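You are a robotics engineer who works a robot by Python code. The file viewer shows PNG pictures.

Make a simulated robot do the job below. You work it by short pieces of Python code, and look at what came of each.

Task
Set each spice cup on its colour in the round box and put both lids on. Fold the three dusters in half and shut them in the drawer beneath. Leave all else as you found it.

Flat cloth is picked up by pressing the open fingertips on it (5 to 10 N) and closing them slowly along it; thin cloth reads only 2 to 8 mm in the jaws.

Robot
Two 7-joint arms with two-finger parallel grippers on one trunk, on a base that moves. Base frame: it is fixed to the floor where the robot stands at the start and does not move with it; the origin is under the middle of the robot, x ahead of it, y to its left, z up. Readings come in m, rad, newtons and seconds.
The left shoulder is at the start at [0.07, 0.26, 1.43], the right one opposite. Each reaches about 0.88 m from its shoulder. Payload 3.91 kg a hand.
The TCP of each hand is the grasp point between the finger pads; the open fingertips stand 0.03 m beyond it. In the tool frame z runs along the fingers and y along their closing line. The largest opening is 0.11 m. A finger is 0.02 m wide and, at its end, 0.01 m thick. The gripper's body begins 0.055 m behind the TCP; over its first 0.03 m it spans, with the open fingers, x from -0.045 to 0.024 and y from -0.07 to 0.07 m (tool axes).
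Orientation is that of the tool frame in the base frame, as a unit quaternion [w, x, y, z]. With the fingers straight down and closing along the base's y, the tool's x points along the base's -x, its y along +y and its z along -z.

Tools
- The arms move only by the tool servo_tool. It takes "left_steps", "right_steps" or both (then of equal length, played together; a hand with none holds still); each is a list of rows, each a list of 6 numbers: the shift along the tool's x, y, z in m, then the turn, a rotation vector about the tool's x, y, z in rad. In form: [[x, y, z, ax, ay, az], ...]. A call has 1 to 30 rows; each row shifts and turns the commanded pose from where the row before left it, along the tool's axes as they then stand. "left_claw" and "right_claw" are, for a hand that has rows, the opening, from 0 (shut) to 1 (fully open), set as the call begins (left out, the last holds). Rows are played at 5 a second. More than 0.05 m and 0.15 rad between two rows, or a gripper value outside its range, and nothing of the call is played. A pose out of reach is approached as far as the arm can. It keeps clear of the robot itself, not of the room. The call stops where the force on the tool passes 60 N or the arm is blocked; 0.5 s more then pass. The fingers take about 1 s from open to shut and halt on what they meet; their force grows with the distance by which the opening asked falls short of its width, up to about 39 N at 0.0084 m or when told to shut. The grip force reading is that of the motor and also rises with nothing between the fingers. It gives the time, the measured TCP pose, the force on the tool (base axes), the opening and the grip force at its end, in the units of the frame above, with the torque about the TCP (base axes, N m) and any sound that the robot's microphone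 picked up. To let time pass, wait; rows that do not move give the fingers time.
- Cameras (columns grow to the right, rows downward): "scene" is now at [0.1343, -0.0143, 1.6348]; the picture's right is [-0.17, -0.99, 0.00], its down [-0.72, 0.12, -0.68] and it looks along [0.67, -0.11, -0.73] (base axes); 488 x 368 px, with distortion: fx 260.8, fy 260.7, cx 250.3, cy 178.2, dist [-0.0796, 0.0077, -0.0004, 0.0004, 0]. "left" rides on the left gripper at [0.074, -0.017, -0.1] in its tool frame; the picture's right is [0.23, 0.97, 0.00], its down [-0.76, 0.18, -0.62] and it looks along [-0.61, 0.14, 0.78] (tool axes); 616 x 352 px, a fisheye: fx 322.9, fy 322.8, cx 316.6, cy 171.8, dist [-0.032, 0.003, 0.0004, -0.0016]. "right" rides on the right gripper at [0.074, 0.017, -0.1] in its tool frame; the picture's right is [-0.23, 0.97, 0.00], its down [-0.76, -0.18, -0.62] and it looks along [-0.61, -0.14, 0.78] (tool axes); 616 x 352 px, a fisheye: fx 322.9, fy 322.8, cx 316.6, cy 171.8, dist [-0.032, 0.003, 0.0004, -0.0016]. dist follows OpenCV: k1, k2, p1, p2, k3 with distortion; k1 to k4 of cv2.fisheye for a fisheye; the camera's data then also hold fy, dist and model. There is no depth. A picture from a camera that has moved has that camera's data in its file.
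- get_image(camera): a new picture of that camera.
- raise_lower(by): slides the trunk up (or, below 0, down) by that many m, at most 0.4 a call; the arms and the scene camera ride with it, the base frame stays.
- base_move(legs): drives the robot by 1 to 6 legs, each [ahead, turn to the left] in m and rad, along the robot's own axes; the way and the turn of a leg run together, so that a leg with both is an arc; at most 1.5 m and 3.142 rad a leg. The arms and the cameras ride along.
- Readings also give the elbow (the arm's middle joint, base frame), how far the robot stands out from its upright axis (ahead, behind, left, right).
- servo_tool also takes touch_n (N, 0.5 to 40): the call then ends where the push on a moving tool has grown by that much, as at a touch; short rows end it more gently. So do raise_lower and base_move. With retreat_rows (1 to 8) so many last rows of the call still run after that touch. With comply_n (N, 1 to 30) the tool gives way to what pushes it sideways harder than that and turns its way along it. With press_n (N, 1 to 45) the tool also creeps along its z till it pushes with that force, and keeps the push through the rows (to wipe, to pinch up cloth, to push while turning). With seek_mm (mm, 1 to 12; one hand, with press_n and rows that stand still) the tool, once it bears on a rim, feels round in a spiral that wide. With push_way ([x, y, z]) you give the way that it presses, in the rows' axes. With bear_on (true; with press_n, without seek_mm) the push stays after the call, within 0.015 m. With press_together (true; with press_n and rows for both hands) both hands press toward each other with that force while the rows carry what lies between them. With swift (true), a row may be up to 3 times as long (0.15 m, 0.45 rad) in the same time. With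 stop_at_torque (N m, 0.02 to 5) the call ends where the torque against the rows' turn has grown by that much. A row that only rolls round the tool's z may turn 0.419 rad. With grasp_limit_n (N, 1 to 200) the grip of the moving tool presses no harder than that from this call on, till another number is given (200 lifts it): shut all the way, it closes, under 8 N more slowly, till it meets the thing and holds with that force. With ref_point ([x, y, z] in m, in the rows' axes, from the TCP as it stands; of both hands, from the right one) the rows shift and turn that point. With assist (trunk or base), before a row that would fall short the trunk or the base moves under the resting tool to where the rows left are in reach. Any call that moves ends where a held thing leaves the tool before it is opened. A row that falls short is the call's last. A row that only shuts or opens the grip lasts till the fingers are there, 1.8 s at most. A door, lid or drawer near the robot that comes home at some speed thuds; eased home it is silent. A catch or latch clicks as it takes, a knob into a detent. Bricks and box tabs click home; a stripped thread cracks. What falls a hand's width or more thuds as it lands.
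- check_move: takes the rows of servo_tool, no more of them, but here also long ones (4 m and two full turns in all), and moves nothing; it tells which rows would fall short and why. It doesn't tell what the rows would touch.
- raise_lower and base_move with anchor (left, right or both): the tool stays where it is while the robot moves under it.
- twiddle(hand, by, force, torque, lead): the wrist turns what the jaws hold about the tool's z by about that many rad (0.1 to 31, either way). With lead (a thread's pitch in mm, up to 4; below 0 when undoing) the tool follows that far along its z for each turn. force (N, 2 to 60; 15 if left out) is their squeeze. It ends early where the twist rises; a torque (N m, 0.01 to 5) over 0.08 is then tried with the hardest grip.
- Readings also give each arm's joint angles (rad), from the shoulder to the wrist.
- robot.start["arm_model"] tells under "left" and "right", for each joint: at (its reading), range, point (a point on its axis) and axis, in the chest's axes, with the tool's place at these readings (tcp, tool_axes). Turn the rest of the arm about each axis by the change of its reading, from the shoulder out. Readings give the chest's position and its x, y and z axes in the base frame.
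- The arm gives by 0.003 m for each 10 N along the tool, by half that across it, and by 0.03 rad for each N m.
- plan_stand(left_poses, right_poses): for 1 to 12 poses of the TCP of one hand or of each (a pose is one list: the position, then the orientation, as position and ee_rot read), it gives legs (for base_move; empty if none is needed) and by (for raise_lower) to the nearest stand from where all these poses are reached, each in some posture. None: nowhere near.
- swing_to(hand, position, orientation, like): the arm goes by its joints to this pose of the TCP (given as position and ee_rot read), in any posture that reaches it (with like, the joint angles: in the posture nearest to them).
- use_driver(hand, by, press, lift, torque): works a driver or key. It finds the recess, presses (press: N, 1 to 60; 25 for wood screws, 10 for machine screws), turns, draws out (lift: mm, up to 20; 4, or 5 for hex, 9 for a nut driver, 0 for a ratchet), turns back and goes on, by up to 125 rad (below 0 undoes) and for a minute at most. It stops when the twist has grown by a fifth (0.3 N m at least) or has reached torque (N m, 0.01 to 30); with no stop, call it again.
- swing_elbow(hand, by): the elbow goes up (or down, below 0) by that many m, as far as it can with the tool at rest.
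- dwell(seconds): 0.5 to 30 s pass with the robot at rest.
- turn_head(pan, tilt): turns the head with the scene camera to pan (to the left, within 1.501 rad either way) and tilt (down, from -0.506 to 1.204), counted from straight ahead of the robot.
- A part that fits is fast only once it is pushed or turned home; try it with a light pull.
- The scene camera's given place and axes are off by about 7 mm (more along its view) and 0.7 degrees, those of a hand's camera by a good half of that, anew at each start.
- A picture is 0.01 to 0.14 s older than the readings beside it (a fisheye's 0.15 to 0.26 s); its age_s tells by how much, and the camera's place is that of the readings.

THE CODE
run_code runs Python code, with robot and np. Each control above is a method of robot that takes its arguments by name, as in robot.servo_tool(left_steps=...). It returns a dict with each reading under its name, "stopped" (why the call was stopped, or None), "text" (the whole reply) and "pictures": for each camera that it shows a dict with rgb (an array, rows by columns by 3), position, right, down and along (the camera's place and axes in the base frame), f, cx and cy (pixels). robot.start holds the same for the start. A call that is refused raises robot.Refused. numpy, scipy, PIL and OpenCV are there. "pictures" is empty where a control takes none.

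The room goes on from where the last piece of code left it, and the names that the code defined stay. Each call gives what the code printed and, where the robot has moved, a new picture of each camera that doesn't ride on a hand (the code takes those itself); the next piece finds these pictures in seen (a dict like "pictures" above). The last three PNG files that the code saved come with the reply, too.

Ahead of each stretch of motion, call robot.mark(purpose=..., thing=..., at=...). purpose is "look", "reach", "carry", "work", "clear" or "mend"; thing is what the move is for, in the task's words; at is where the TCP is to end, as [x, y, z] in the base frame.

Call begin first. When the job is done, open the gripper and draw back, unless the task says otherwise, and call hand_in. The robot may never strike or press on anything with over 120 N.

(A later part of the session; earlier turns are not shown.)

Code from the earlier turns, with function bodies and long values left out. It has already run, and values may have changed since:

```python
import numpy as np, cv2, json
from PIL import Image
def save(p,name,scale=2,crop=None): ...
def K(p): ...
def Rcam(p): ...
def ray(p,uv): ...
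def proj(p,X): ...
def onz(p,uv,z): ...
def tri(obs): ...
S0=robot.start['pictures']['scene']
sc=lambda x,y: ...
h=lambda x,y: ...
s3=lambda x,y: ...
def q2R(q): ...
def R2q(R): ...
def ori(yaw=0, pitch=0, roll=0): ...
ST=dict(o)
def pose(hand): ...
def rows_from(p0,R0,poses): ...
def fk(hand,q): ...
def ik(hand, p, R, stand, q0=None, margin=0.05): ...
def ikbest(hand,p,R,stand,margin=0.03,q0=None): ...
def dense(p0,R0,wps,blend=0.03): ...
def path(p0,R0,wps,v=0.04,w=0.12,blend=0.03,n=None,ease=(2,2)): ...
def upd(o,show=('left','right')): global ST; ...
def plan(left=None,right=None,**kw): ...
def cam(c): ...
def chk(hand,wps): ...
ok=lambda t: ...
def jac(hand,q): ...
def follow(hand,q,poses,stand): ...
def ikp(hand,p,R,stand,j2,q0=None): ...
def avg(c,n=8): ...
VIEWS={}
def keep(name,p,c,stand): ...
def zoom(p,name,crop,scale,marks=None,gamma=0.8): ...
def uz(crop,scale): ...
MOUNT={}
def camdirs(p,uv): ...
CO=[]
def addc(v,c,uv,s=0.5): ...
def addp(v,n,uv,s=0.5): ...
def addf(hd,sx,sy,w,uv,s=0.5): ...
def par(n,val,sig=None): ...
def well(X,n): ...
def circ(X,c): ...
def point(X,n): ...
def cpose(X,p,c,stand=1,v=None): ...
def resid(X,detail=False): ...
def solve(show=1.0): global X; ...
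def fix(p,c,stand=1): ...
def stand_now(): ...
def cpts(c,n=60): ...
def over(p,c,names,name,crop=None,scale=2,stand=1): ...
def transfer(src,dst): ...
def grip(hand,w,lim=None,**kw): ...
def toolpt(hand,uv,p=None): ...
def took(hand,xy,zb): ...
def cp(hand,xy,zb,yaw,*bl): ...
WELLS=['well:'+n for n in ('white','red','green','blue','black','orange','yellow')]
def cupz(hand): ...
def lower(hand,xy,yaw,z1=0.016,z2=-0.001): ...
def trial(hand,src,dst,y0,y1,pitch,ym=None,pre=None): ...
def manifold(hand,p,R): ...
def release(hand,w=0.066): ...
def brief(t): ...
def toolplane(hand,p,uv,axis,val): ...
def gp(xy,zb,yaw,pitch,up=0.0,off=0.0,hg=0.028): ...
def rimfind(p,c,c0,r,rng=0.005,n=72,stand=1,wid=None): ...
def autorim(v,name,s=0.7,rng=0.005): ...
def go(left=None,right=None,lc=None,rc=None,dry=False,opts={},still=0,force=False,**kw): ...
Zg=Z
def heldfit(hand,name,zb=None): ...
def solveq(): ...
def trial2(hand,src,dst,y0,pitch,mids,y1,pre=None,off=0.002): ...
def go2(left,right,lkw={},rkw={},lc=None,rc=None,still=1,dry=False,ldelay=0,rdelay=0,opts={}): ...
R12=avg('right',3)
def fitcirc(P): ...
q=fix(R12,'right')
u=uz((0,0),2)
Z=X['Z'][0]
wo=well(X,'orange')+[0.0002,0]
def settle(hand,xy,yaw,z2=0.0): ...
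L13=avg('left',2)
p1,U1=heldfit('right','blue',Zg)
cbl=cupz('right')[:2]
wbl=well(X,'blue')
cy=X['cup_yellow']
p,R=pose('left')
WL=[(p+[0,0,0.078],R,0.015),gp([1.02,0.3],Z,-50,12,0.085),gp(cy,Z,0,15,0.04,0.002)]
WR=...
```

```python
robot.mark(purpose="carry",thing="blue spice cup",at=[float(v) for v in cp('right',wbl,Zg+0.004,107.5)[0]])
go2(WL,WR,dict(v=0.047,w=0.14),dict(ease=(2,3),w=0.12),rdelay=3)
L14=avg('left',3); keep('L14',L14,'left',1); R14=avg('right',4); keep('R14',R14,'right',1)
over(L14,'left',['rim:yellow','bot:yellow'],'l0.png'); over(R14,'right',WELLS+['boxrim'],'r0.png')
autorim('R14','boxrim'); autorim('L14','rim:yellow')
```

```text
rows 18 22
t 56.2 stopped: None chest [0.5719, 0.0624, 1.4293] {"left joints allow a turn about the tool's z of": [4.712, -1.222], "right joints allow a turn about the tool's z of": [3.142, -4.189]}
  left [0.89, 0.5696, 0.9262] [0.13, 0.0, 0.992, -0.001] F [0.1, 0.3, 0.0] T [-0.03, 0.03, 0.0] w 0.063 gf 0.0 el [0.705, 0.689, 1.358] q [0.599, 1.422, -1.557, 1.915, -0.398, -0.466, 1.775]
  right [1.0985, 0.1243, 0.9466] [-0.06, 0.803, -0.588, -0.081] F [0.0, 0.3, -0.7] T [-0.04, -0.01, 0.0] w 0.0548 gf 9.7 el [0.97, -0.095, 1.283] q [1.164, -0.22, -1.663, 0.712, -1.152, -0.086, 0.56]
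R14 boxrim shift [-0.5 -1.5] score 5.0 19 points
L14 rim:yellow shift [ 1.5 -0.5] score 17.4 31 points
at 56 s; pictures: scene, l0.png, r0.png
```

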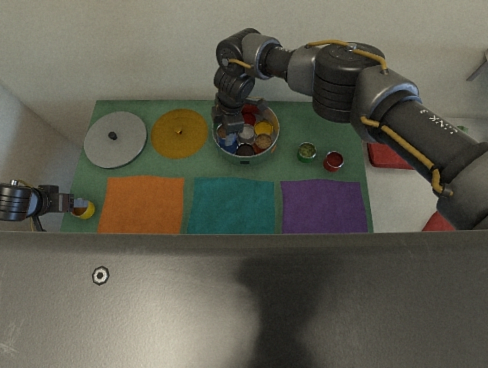

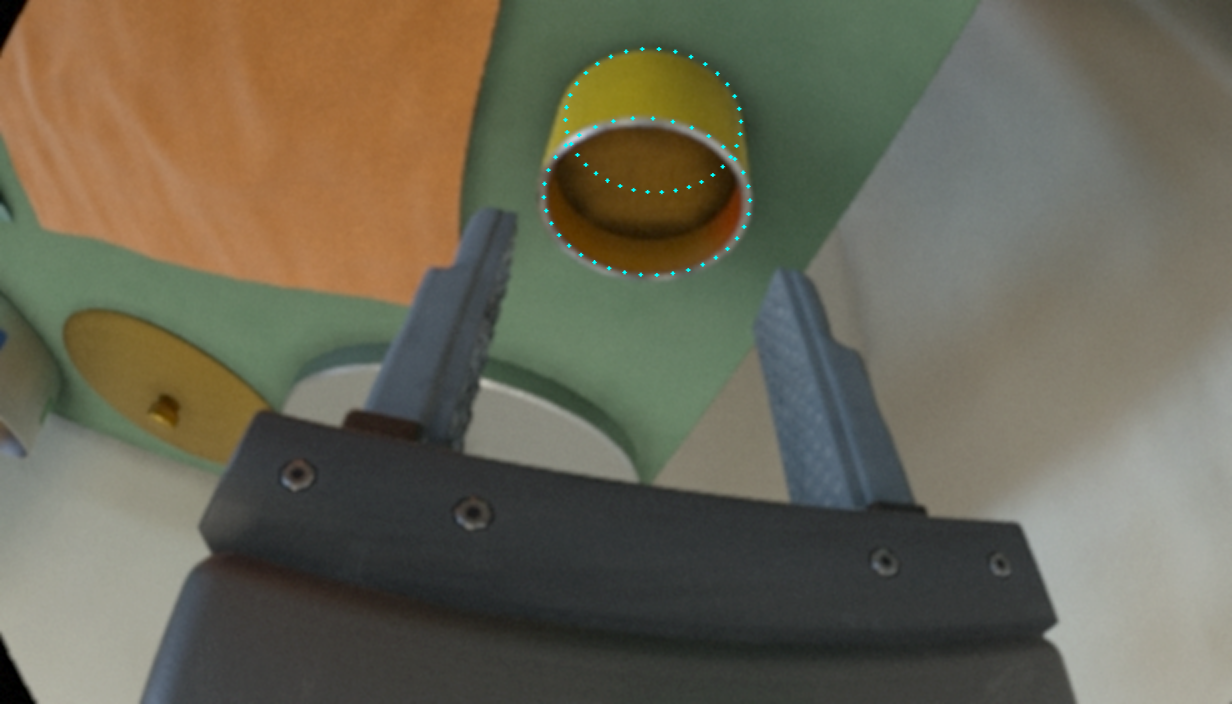

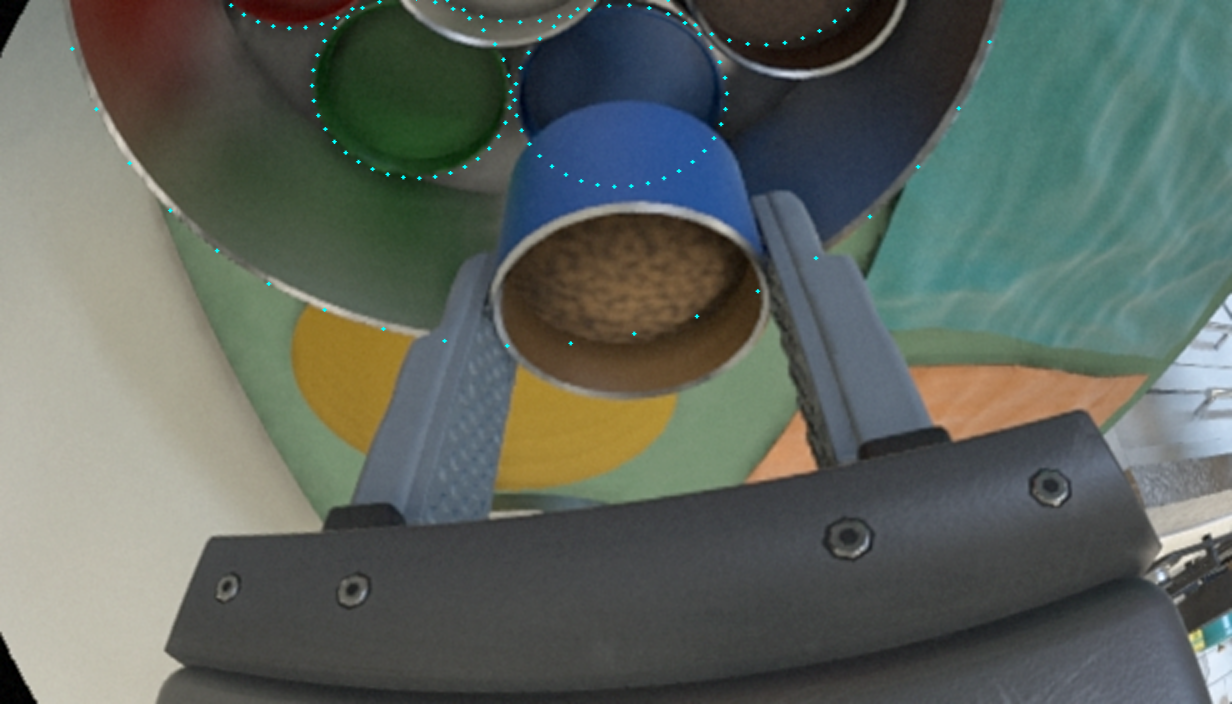

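```python
wbl=well(X,'blue')+[0,-0.001]; cy=X['cup_yellow']+[0.001,-0.0003]; X['cup_yellow']=cy
robot.mark(purpose="carry",thing="blue spice cup",at=[float(v) for v in cp('right',wbl,Zg+0.004,107.5)[0]])
go(right=[cp('right',wbl,Zg+0.016,107.5)],left=[gp(cy,Zg,0,15,0,0.002)],lc=0.072,v=0.022,ease=(2,2))
settle('right',wbl,107.5)
R15=avg('right',2); over(R15,'right',WELLS+['boxrim'],'r0.png')
print('shelf',onz(fix(S0,'scene',0),[s3(1018,207),s3(1082,292),s3(1327,283)],1.15))
```

```text
t 57.7 stopped: None chest [0.5718, 0.0624, 1.4295] {"left joints allow a turn about the tool's z of": [4.712, -1.222], "right joints allow a turn about the tool's z of": [3.491, -4.189]}
  left [0.8907, 0.5677, 0.8857] [0.13, 0.0, 0.992, -0.001] F [-0.1, 0.2, 0.1] T [-0.01, 0.0, 0.01] w 0.072 gf 0.0 el [0.721, 0.679, 1.331] q [0.6, 1.335, -1.646, 1.801, -0.297, -0.447, 1.742]
  right [1.0996, 0.1224, 0.9025] [-0.06, 0.803, -0.588, -0.081] F [-0.3, 0.0, -0.7] T [0.0, -0.03, -0.01] w 0.0548 gf 9.6 el [0.946, -0.058, 1.264] q [1.094, -0.325, -1.761, 0.421, -1.061, 0.028, 0.421]
t 59.2 stopped: stopped in row 5 (right hand): the force on the tool changed by as much as was asked; the commanded pose now lies on the row's line, as far along as the tool got chest [0.572, 0.0618, 1.4295] {"right joints allow a turn about the tool's z of": [0.873, -4.189], 'stopped in row 5 (right hand)': "the force on the tool changed by as much as was asked; the commanded pose now lies on the row's line, as far along as the tool got"}
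  right [1.0996, 0.1221, 0.8954] [-0.06, 0.803, -0.588, -0.081] F [-0.5, 0.1, -0.7] T [0.02, -0.06, -0.01] w 0.0548 gf 9.6 el [0.938, -0.044, 1.262] q [1.08, -0.365, -1.805, 0.328, -1.044, 0.084, 0.394]
cup bottom [ 0.0003 -0.0001] above table 0.0089
shelf [[ 1.1607 -0.5722  1.15  ]
 [ 0.9224 -0.5538  1.15  ]
 [ 0.9037 -0.8984  1.15  ]]
at 59 s; pictures: scene, r0.png
```

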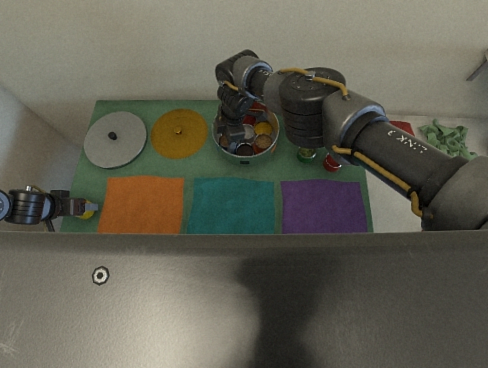

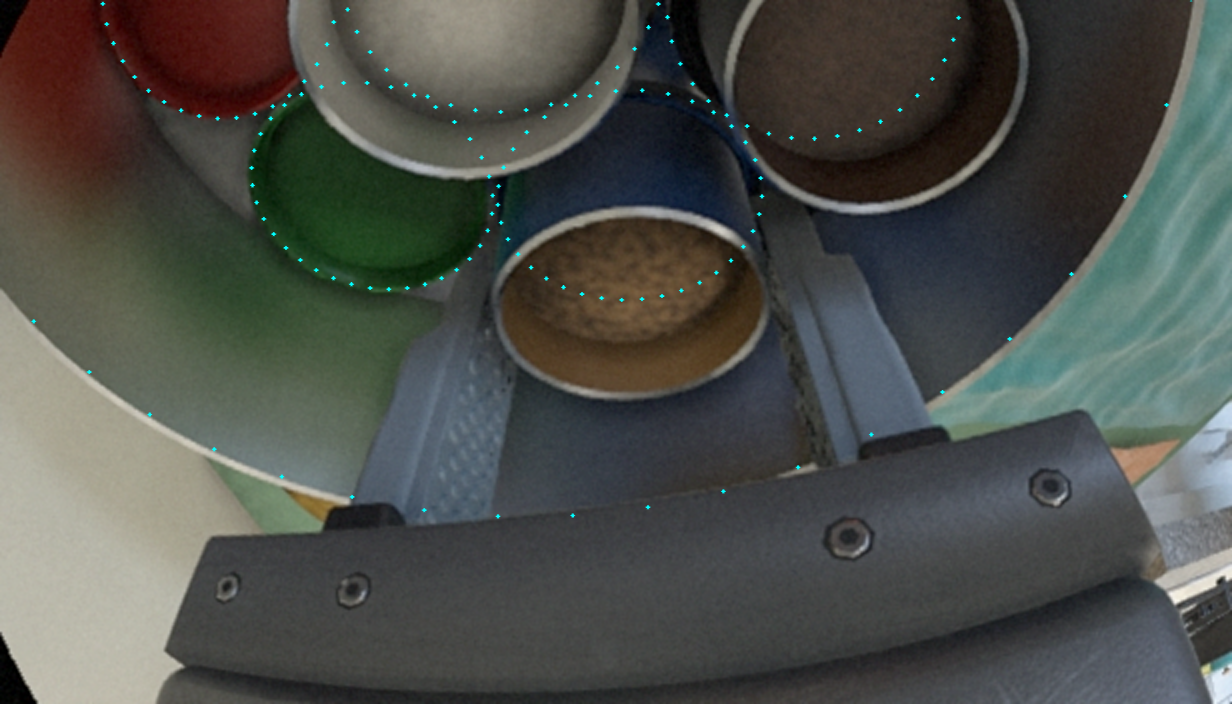

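```python
R15=avg('right',8)
q=fix(R15,'right'); c=cupz('right')
a=zoom(R15,None,(230,20,400,140),7,None,0.5)
b=zoom(R15,None,(230,20,400,140),7,[(proj(q,cpts('well:blue',48)),(0,255,255)),(proj(q,cpts((c,0.027),48)),(255,0,255))],0.5)
Image.fromarray(a).save('r0.png'); Image.fromarray(b).save('r1.png')
```

```text
at 59 s; pictures: r0.png, r1.png
```

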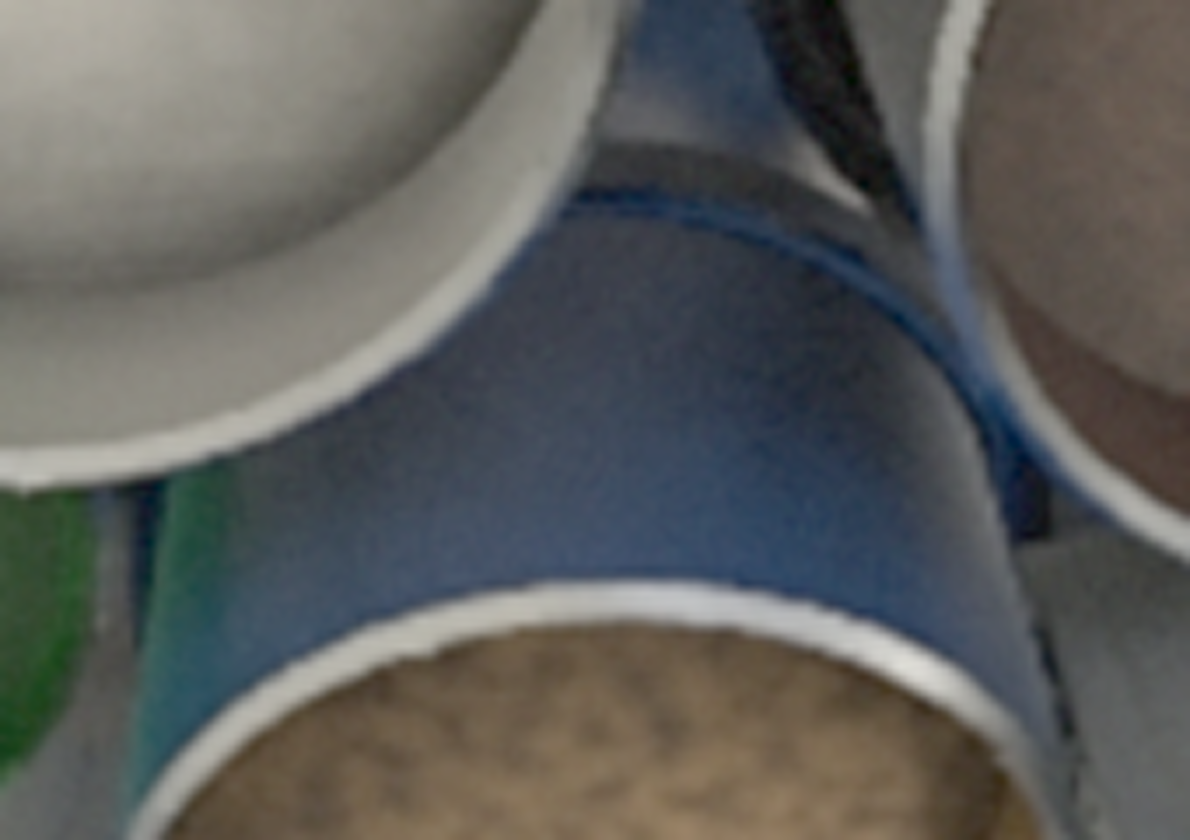

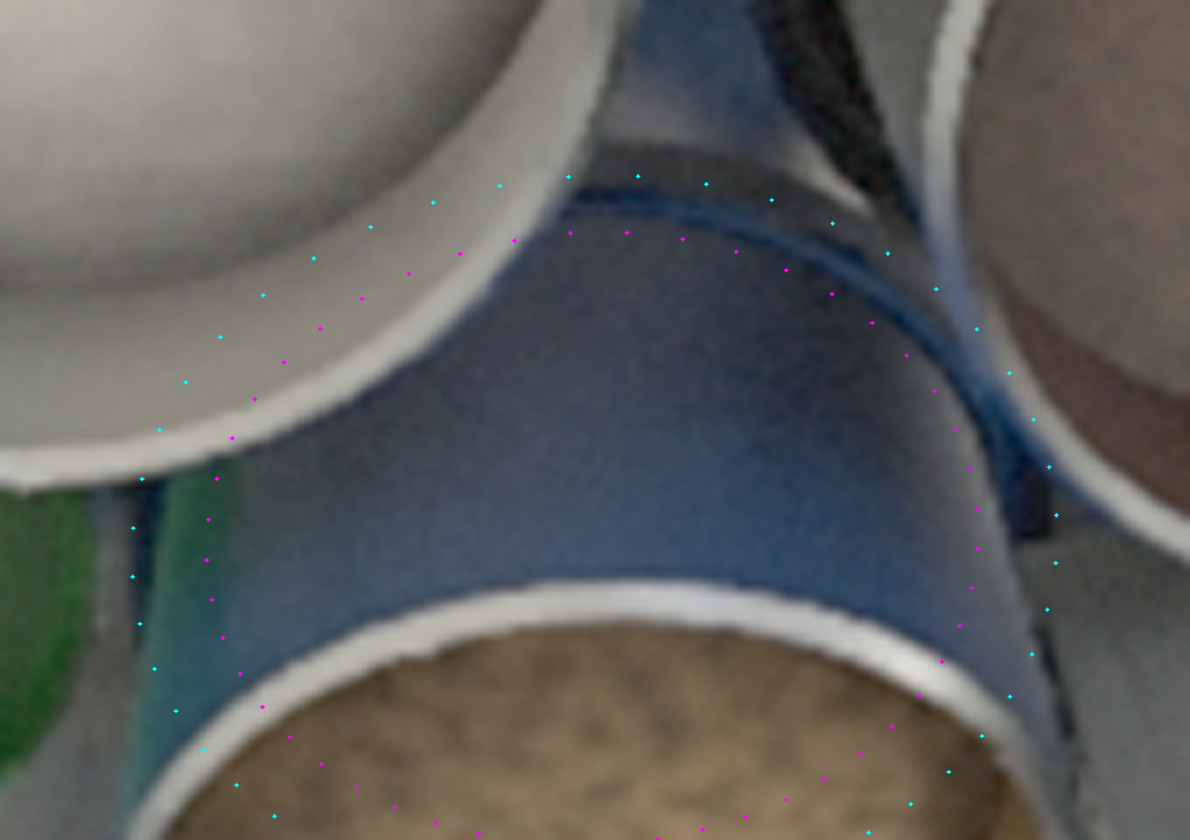

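```python
d=np.array([np.cos(np.radians(107.5)),np.sin(np.radians(107.5))])
wb2=cupz('right')[:2]+0.0027*d
print(ik('right',*cp('right',wb2,Zg+0.003,107.5),stand_now(),ST['right_joint angles'],0.01))
robot.mark(purpose="mend",thing="blue spice cup",at=[float(v) for v in cp('right',wb2,Zg+0.004,107.5)[0]])
go(right=[cp('right',wb2,Zg+0.0095,107.5,0.001),cp('right',wb2,Zg+0.001,107.5)],v=0.002,ease=(0,1),opts=dict(touch_n=3))
c=cupz('right'); print(c[:2]-wb2,c[2]-Zg)
R16=avg('right',4); zoom(R16,'r0.png',(200,10,430,210),5,None,0.55)
```

```text
(array([ 1.0802, -0.3914, -1.9549,  0.3118, -0.9916,  0.2029,  0.4788]), np.float64(1.7608449812796786e-06), np.float64(3.9876236936313e-05), array([ 0.9331, -0.0359,  1.2599]))
t 61.1 stopped: stopped in row 6 (right hand): the force on the tool changed by as much as was asked; the commanded pose now lies on the row's line, as far along as the tool got chest [0.5716, 0.0619, 1.4296] {"right joints allow a turn about the tool's z of": [0.175, -4.189], 'stopped in row 6 (right hand)': "the force on the tool changed by as much as was asked; the commanded pose now lies on the row's line, as far along as the tool got"}
  right [1.0987, 0.1242, 0.8898] [-0.064, 0.802, -0.587, -0.084] F [-0.2, 0.2, 0.2] T [0.02, -0.02, -0.02] w 0.0548 gf 9.4 el [0.938, -0.045, 1.261] q [1.093, -0.367, -1.965, 0.375, -0.976, 0.201, 0.517]
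[-0.0001  0.    ] 0.003320829777785028
at 61 s; pictures: scene, r0.png
```

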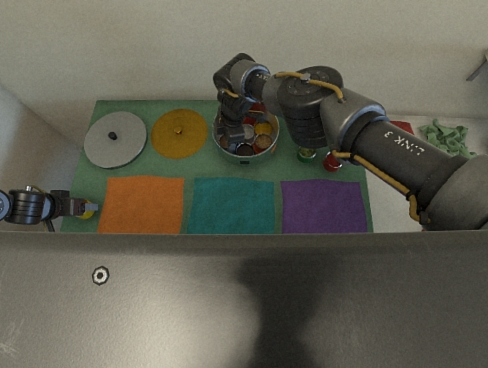

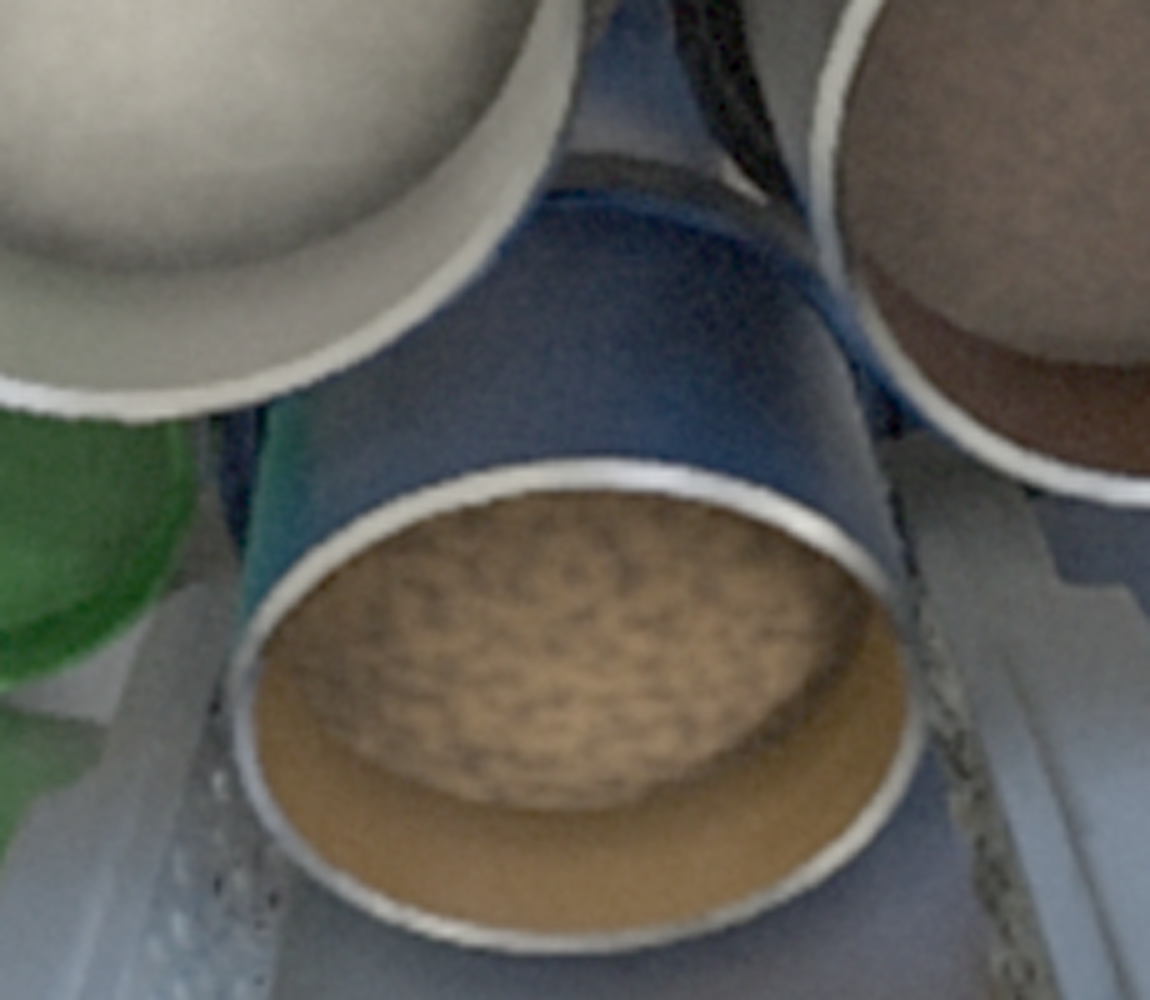

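```python
robot.mark(purpose="reach",thing="yellow spice cup",at=[float(v) for v in pose('left')[0]])
upd(robot.servo_tool(left_steps=[[0]*6],right_steps=[[0]*6],right_claw=0.062/0.11,left_claw=0,grasp_limit_n=12))
p1,U1=heldfit('left','yellow',Zg)
q=fix(p1,'left'); zoom(p1,'l0.png',(220,40,420,220),5,[(U1,(255,0,255)),(proj(q,cpts((cupz('left'),0.027),48)),(0,255,255))])
cy=cupz('left')[:2]; wy=well(X,'yellow'); cg=X['cup_green']
p,R=pose('right')
WR=[(p+[0,0,0.078],R,0.015),gp([1.075,-0.04],Z,40,14,0.085,0),gp(cg,Z,10,15,0.04,0.002)]
WL=[cp('left',cy,Zg+0.06,0),cp('left',[1.05,0.25],Zg+0.088,-30,0.1),cp('left',wy,Zg+0.086,-52.5,0.012),cp('left',wy,Zg+0.06,-52.5)]
print(robot.check_move(left_steps=rows_from(*pose('left'),path(*pose('left'),WL+[cp('left',wy,Z,-52.5)],n=30)),right_steps=rows_from(*pose('right'),path(*pose('right'),WR,n=16))+[[0]*6]*14)['text'])
go2(WL,WR,dict(ease=(2,3),w=0.12),dict(v=0.047,w=0.14),dry=True)
```

```text
t 62.6 stopped: None chest [0.5715, 0.062, 1.4297] {"left joints allow a turn about the tool's z of": [4.712, -1.222], "right joints allow a turn about the tool's z of": [0.175, -4.189]}
  left [0.8908, 0.5677, 0.8864] [0.129, 0.0, 0.992, -0.001] F [-0.4, -0.3, 0.8] T [0.01, 0.02, 0.01] w 0.0556 gf 11.4 el [0.721, 0.679, 1.331] q [0.6, 1.337, -1.644, 1.799, -0.3, -0.445, 1.742]
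    {'left_mean force': [-0.12, -0.18, 0.33]}
  right [1.0984, 0.1244, 0.8897] [-0.066, 0.803, -0.587, -0.08] F [0.0, 0.2, 0.0] T [-0.03, 0.0, 0.0] w 0.062 gf 0.1 el [0.941, -0.051, 1.261] q [1.094, -0.347, -1.937, 0.414, -0.976, 0.159, 0.518]
    {'right_mean force': [-0.28, 0.07, 0.1]}
yellow rim at [0.8949 0.5681 0.8764] model [0.8939 0.5681] score 14.5
held [0.0082 0.0001 0.0472] -0.014771911361265211 side shift 0.0004
every row is in reach
rows 20 16
every row is in reach
at 63 s; pictures: scene, l0.png
```

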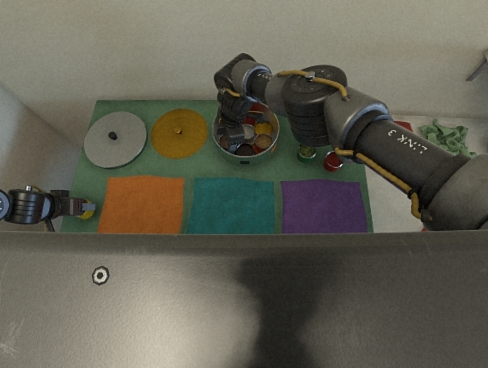

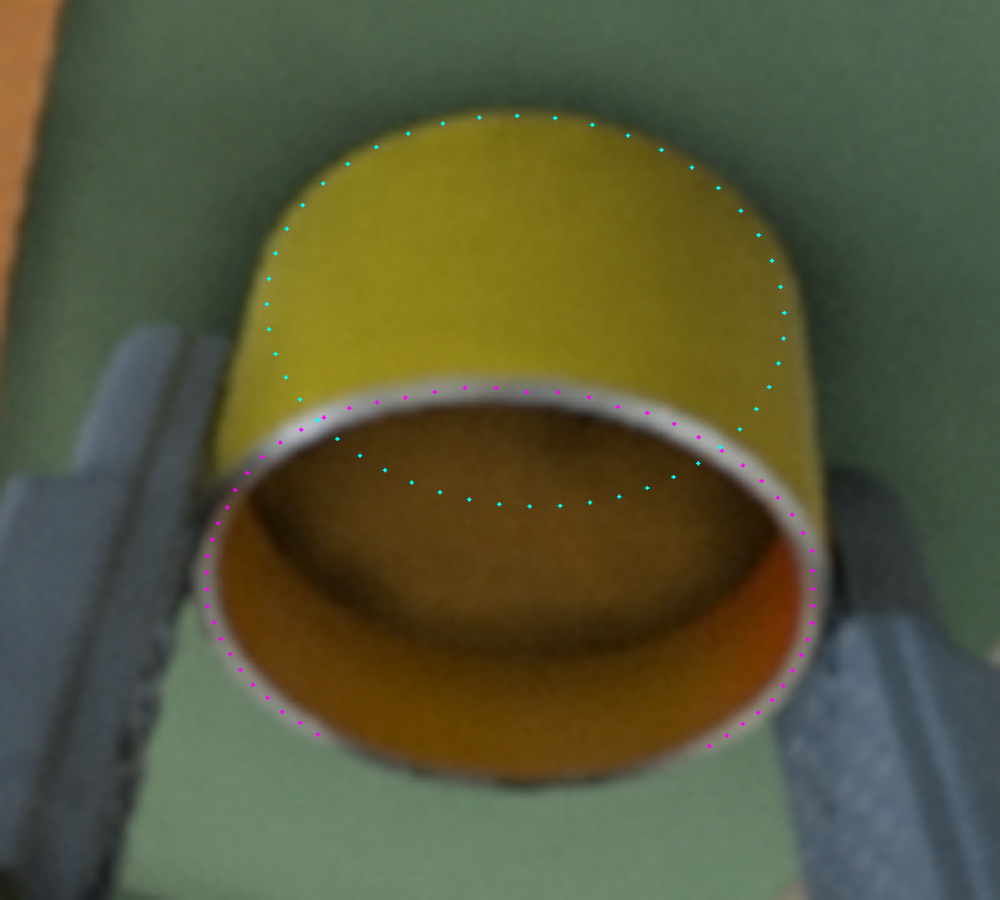

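```python
robot.mark(purpose="carry",thing="yellow spice cup",at=[float(v) for v in cp('left',wy,Zg+0.004,-52.5)[0]])
go2(WL,WR,dict(ease=(2,3),w=0.12),dict(v=0.047,w=0.14),ldelay=2)
L17=avg('left',5); keep('L17',L17,'left',1); R17=avg('right',3); keep('R17',R17,'right',1)
def hover(p,hand,name):
    q=fix(p,hand); zoom(p,hand[0]+'1.png',(190,0,460,180),5,[(proj(q,cpts((circ(X,n)[0],0.0322),48)),(0,255,255)) for n in WELLS]+[(proj(q,cpts((cupz(hand),0.0277),48)),(255,0,255))],0.6)
over(L17,'left',WELLS+['boxrim'],'l0.png'); hover(L17,'left','yellow'); over(R17,'right',['rim:green','bot:green','rim:red'],'r0.png')
autorim('L17','boxrim'); autorim('R17','rim:green')
```

```text
rows 22 16
t 67.5 stopped: None chest [0.5718, 0.0616, 1.4292] {"left joints allow a turn about the tool's z of": [5.236, -2.793], "right joints allow a turn about the tool's z of": [0.873, -5.76]}
  left [1.1572, 0.0106, 0.9458] [0.114, 0.439, 0.889, -0.057] F [-0.1, 0.4, -0.2] T [-0.05, -0.01, 0.01] w 0.0556 gf 11.3 el [0.987, 0.247, 1.275] q [1.148, -0.091, -1.611, 0.82, -1.007, -0.286, 1.473]
  right [1.0565, -0.1236, 0.927] [0.127, -0.085, 0.988, 0.011] F [0.0, 0.2, -0.1] T [-0.03, 0.0, -0.02] w 0.062 gf 0.0 el [0.906, -0.36, 1.217] q [0.895, 0.497, -1.382, 1.634, -1.199, -0.77, 2.264]
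L17 boxrim shift [ 0.5 -1. ] score 5.4 19 points
R17 rim:green shift [0.  0.5] score 21.0 34 points
at 68 s; pictures: scene, l0.png, l1.png, r0.png
```

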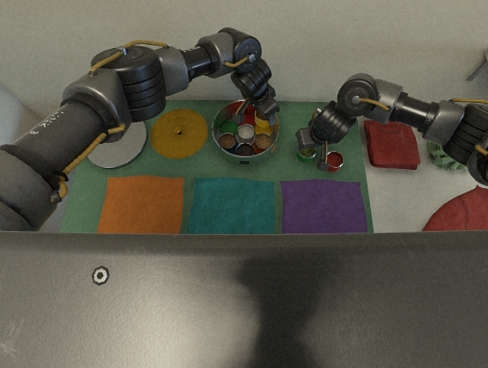

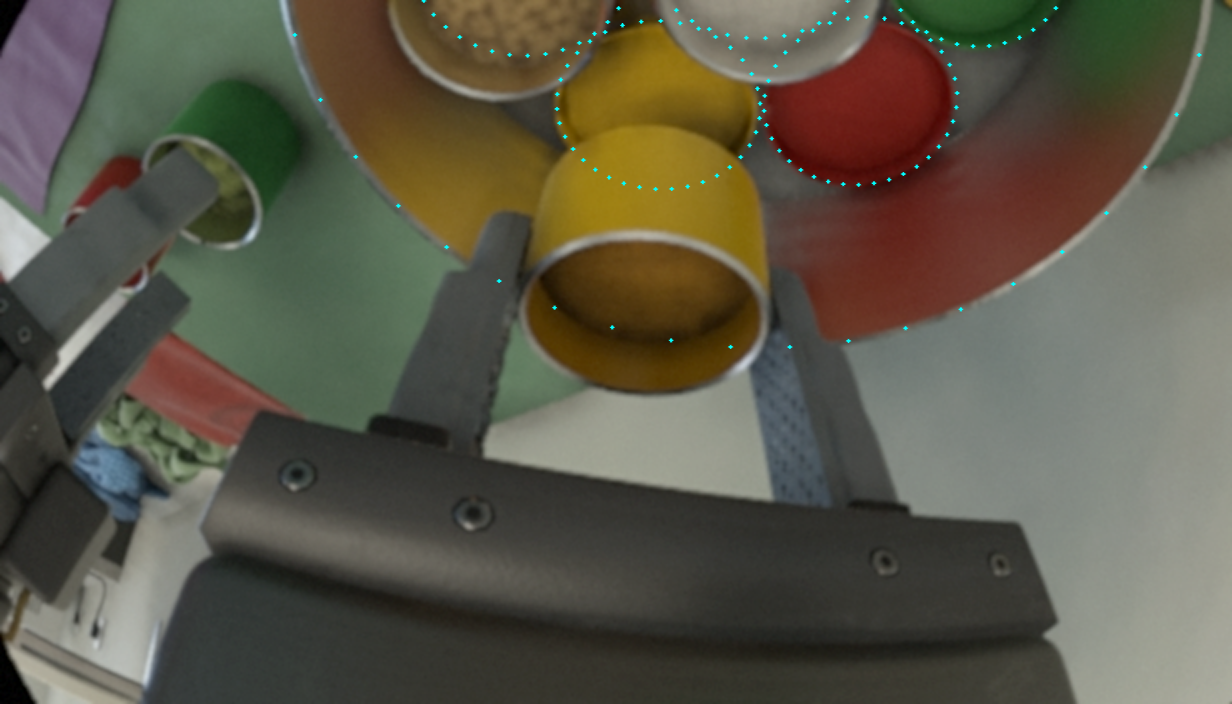

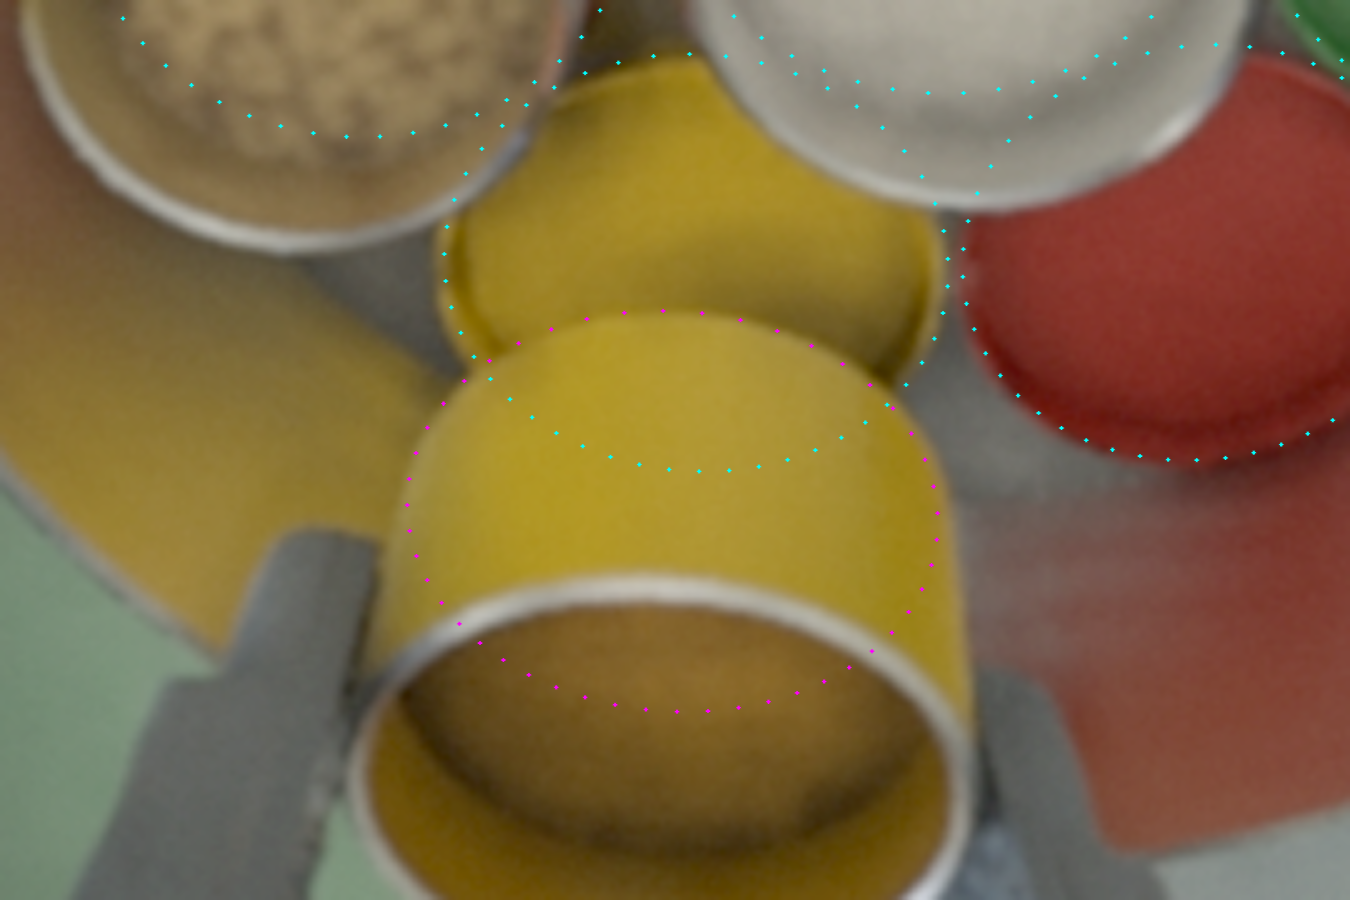

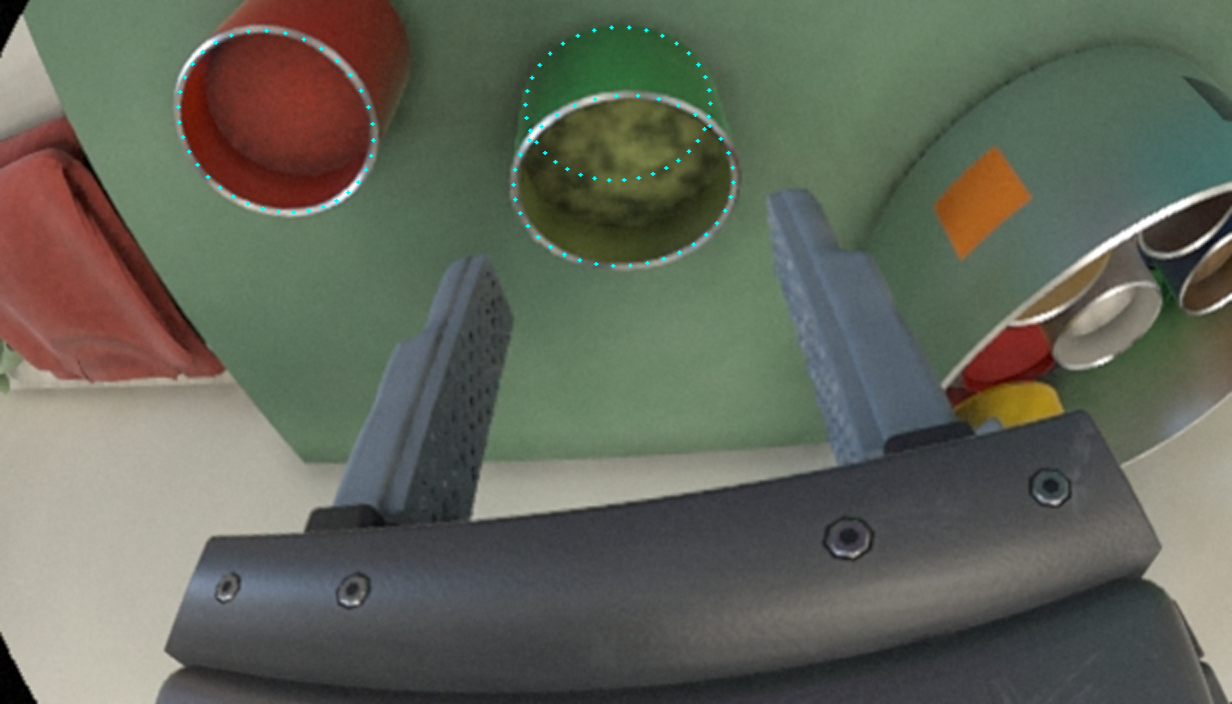

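```python
wy=well(X,'yellow')+[0.0003,-0.0012]; cg=X['cup_green']+[0,0.0004]
go(left=[cp('left',wy,Zg+0.016,-52.5)],right=[gp(cg,Zg,10,15,0,0.002)],rc=0.072,v=0.022,ease=(2,2))
settle('left',wy,-52.5)
L18=avg('left',3); zoom(L18,'l0.png',(100,0,560,260),3,None,0.6)
```

```text
t 68.7 stopped: None chest [0.5719, 0.0614, 1.4292] {"left joints allow a turn about the tool's z of": [5.061, -2.967], "right joints allow a turn about the tool's z of": [3.84, -5.76]}
  left [1.1575, 0.0103, 0.9022] [0.114, 0.439, 0.889, -0.057] F [0.2, 0.1, -0.1] T [-0.01, 0.05, 0.01] w 0.0556 gf 11.2 el [0.97, 0.221, 1.254] q [1.084, -0.161, -1.655, 0.616, -0.908, -0.222, 1.356]
  right [1.0576, -0.1237, 0.8858] [0.131, -0.085, 0.988, 0.01] F [-0.1, 0.0, 0.1] T [-0.01, -0.01, -0.01] w 0.072 gf 0.1 el [0.894, -0.355, 1.199] q [0.836, 0.483, -1.412, 1.525, -1.019, -0.778, 2.094]
t 70.5 stopped: stopped in row 6 (left hand): the force on the tool changed by as much as was asked; the commanded pose now lies on the row's line, as far along as the tool got chest [0.5716, 0.0618, 1.4291] {"left joints allow a turn about the tool's z of": [5.061, -2.967], 'stopped in row 6 (left hand)': "the force on the tool changed by as much as was asked; the commanded pose now lies on the row's line, as far along as the tool got"}
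  left [1.1578, 0.01, 0.8901] [0.114, 0.439, 0.889, -0.057] F [-0.4, 0.1, 0.3] T [-0.01, 0.01, 0.01] w 0.0556 gf 10.8 el [0.9629, 0.209, 1.249] q [1.063, -0.197, -1.669, 0.524, -0.88, -0.188, 1.312]
cup bottom [0.0002 0.    ] above table 0.0037
at 70 s; pictures: scene, l0.png
```

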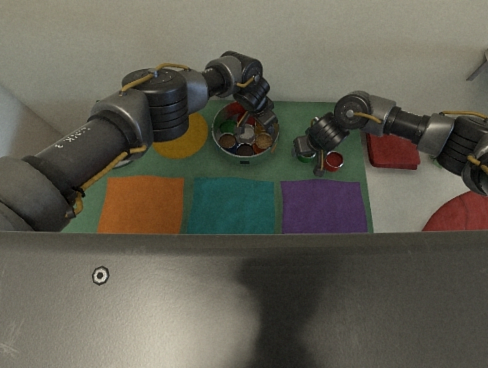

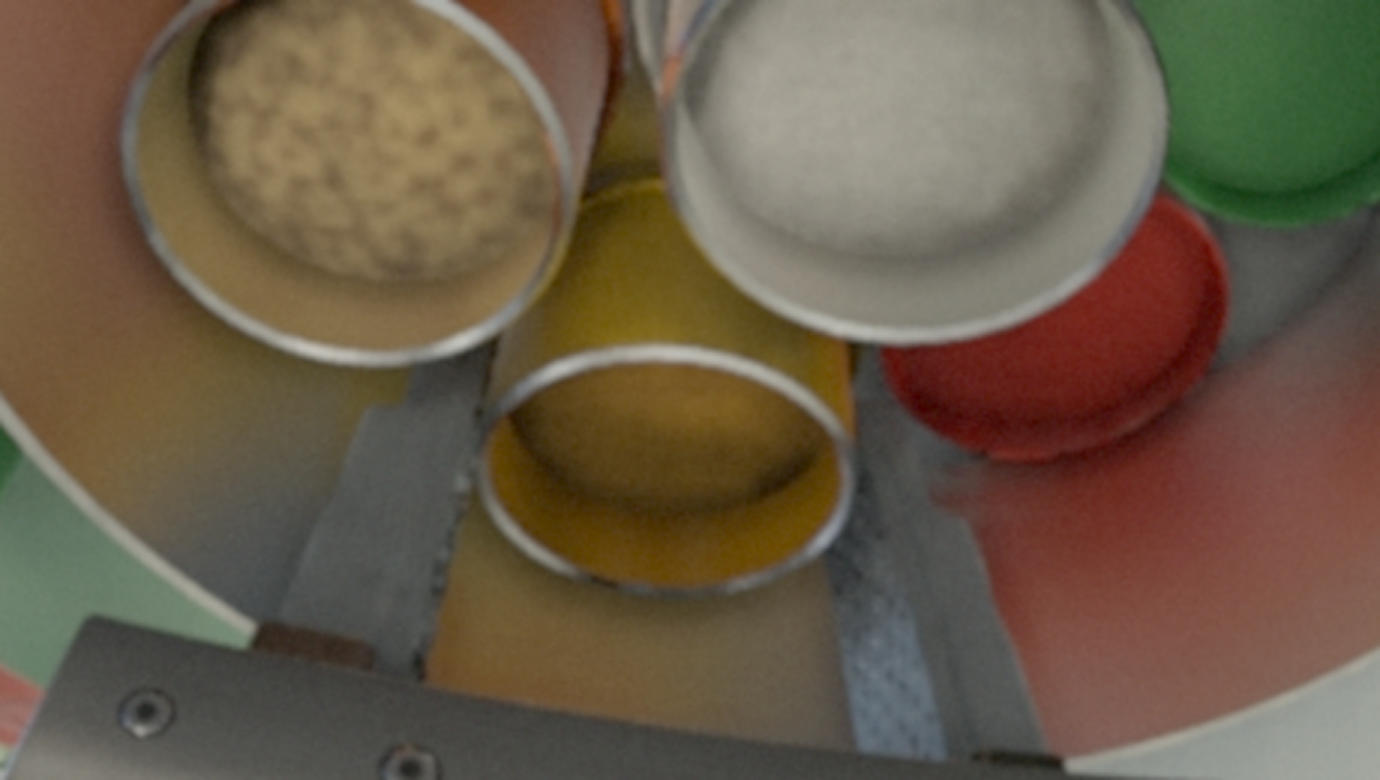

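```python
robot.mark(purpose="reach",thing="green spice cup",at=[float(v) for v in pose('right')[0]])
upd(robot.servo_tool(left_steps=[[0]*6],right_steps=[[0]*6],left_claw=0.062/0.11,right_claw=0,grasp_limit_n=12))
p1,U1=heldfit('right','green',Zg)
q=fix(p1,'right'); zoom(p1,'r0.png',(220,30,420,210),5,[(U1,(255,0,255)),(proj(q,cpts((cupz('right'),0.0277),48)),(0,255,255))])
cg=cupz('right')[:2]; wg=well(X,'green'); li=X['lidI']
p,R=pose('left')
WL=[(p+[0,0,0.075],R,0.015),(np.r_[li+[0,-0.06],Zg+0.115],ori(-10,3)),(np.r_[li,Zg+0.085],ori(0,0))]
WR=[cp('right',cg,Zg+0.086,10,0.035),cp('right',wg,Zg+0.086,47.5,0.012),cp('right',wg,Zg+0.06,47.5)]
print(robot.check_move(right_steps=rows_from(*pose('right'),path(*pose('right'),WR+[cp('right',wg,Z,47.5)],n=30)),left_steps=rows_from(*pose('left'),path(*pose('left'),WL,n=12))+[[0]*6]*18)['text'])
go2(WL,WR,dict(v=0.047,w=0.14),dict(ease=(2,3),v=0.035),dry=True,rdelay=3)
```

```text
t 72.2 stopped: None chest [0.5715, 0.0616, 1.4292] {"left joints allow a turn about the tool's z of": [5.061, -2.967], "right joints allow a turn about the tool's z of": [3.84, -5.76]}
  left [1.1577, 0.0098, 0.8901] [0.114, 0.439, 0.889, -0.057] F [0.1, -0.2, 0.0] T [0.01, 0.02, 0.01] w 0.0616 gf 0.1 el [0.962, 0.208, 1.249] q [1.063, -0.197, -1.669, 0.522, -0.88, -0.187, 1.311]
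    {'left_mean force': [0.01, -0.11, -0.01]}
  right [1.0573, -0.1242, 0.8858] [0.13, -0.085, 0.988, 0.011] F [-0.7, -0.4, 0.4] T [0.0, -0.02, -0.01] w 0.055 gf 10.3 el [0.894, -0.355, 1.199] q [0.834, 0.485, -1.412, 1.525, -1.019, -0.777, 2.093]
    {'right_mean force': [-0.09, 0.14, 0.12]}
green rim at [ 1.0613 -0.1242  0.8764] model [ 1.0603 -0.1232] score 11.2
held [0.0083 0.     0.0466] 9.831627218435159 side shift -0.0007
every row is in reach
rows 11 16
every row is in reach
at 72 s; pictures: scene, r0.png
```

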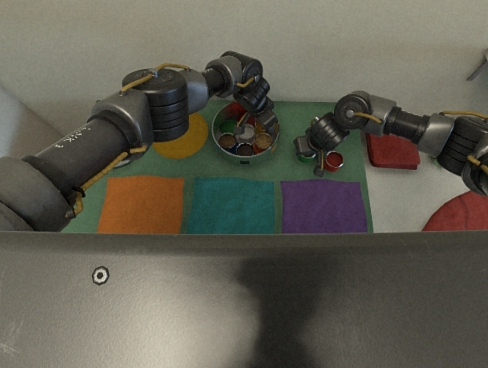

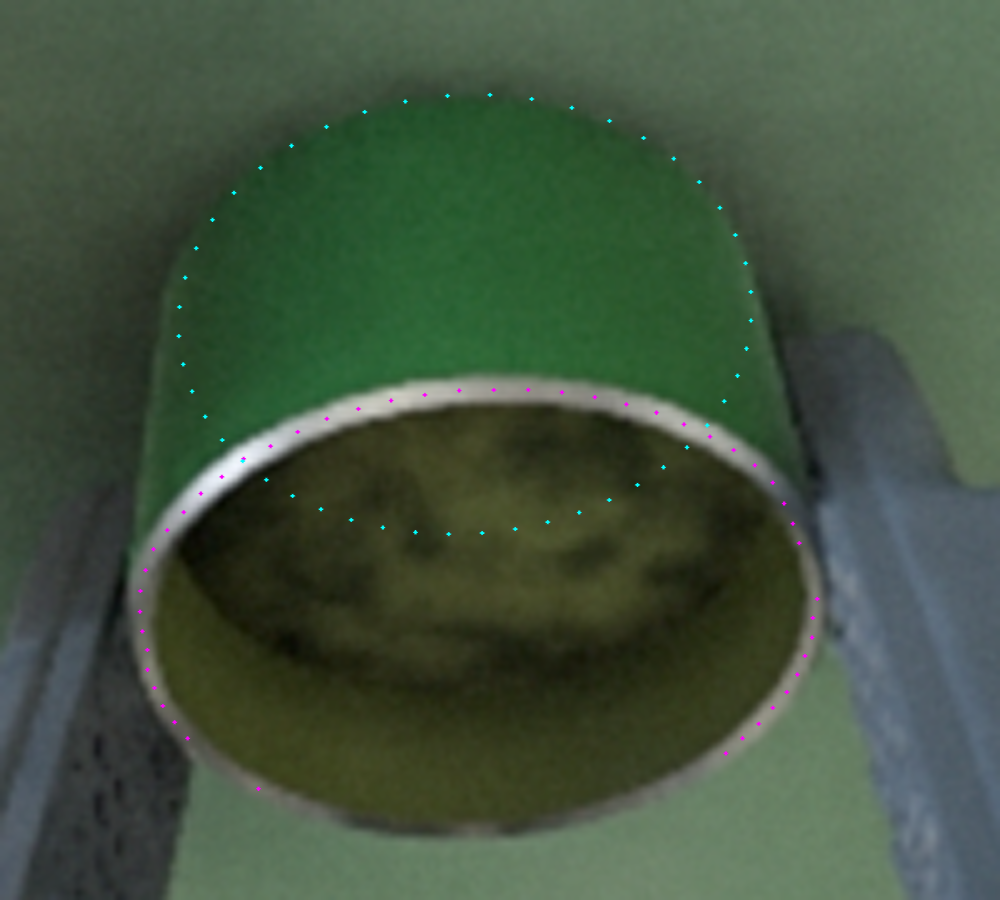

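```python
WL=[(p+[0,0,0.075],R,0.015),(np.r_[li+[0,-0.06],Zg+0.12],ori(-10,3)),(np.r_[li+[0,0.025],Zg+0.10],ori(0,0))]
robot.mark(purpose="carry",thing="green spice cup",at=[float(v) for v in cp('right',wg,Zg+0.004,47.5)[0]])
go2(WL,WR,dict(v=0.047,w=0.14),dict(ease=(2,3),v=0.035),rdelay=3)
L19=avg('left',3); keep('L19',L19,'left',1); R19=avg('right',5); keep('R19',R19,'right',1)
over(R19,'right',WELLS+['boxrim'],'r0.png'); hover(R19,'right','green'); over(L19,'left',['lidI','knobI','lidOb'],'l0.png')
autorim('R19','boxrim')
```

```text
rows 12 16
t 75.9 stopped: None chest [0.5718, 0.062, 1.4299] {"left joints allow a turn about the tool's z of": [5.585, -1.047], "right joints allow a turn about the tool's z of": [2.618, -5.236]}
  left [1.156, 0.3192, 0.9369] [0.004, -0.002, 1.0, -0.004] F [0.2, 0.1, 0.2] T [-0.01, 0.03, 0.0] w 0.0616 gf 0.1 el [0.97, 0.447, 1.274] q [1.105, 0.443, -1.438, 1.026, -1.267, -0.312, 2.103]
  right [1.1625, 0.12, 0.9465] [0.118, -0.398, 0.908, 0.051] F [-0.1, 0.2, -0.9] T [-0.01, -0.01, -0.01] w 0.055 gf 10.2 el [0.968, -0.095, 1.28] q [1.147, -0.218, -1.618, 0.635, -0.99, -0.264, 1.47]
R19 boxrim shift [3.5 1. ] score 5.5 20 points
at 76 s; pictures: scene, r0.png, r1.png, l0.png
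```

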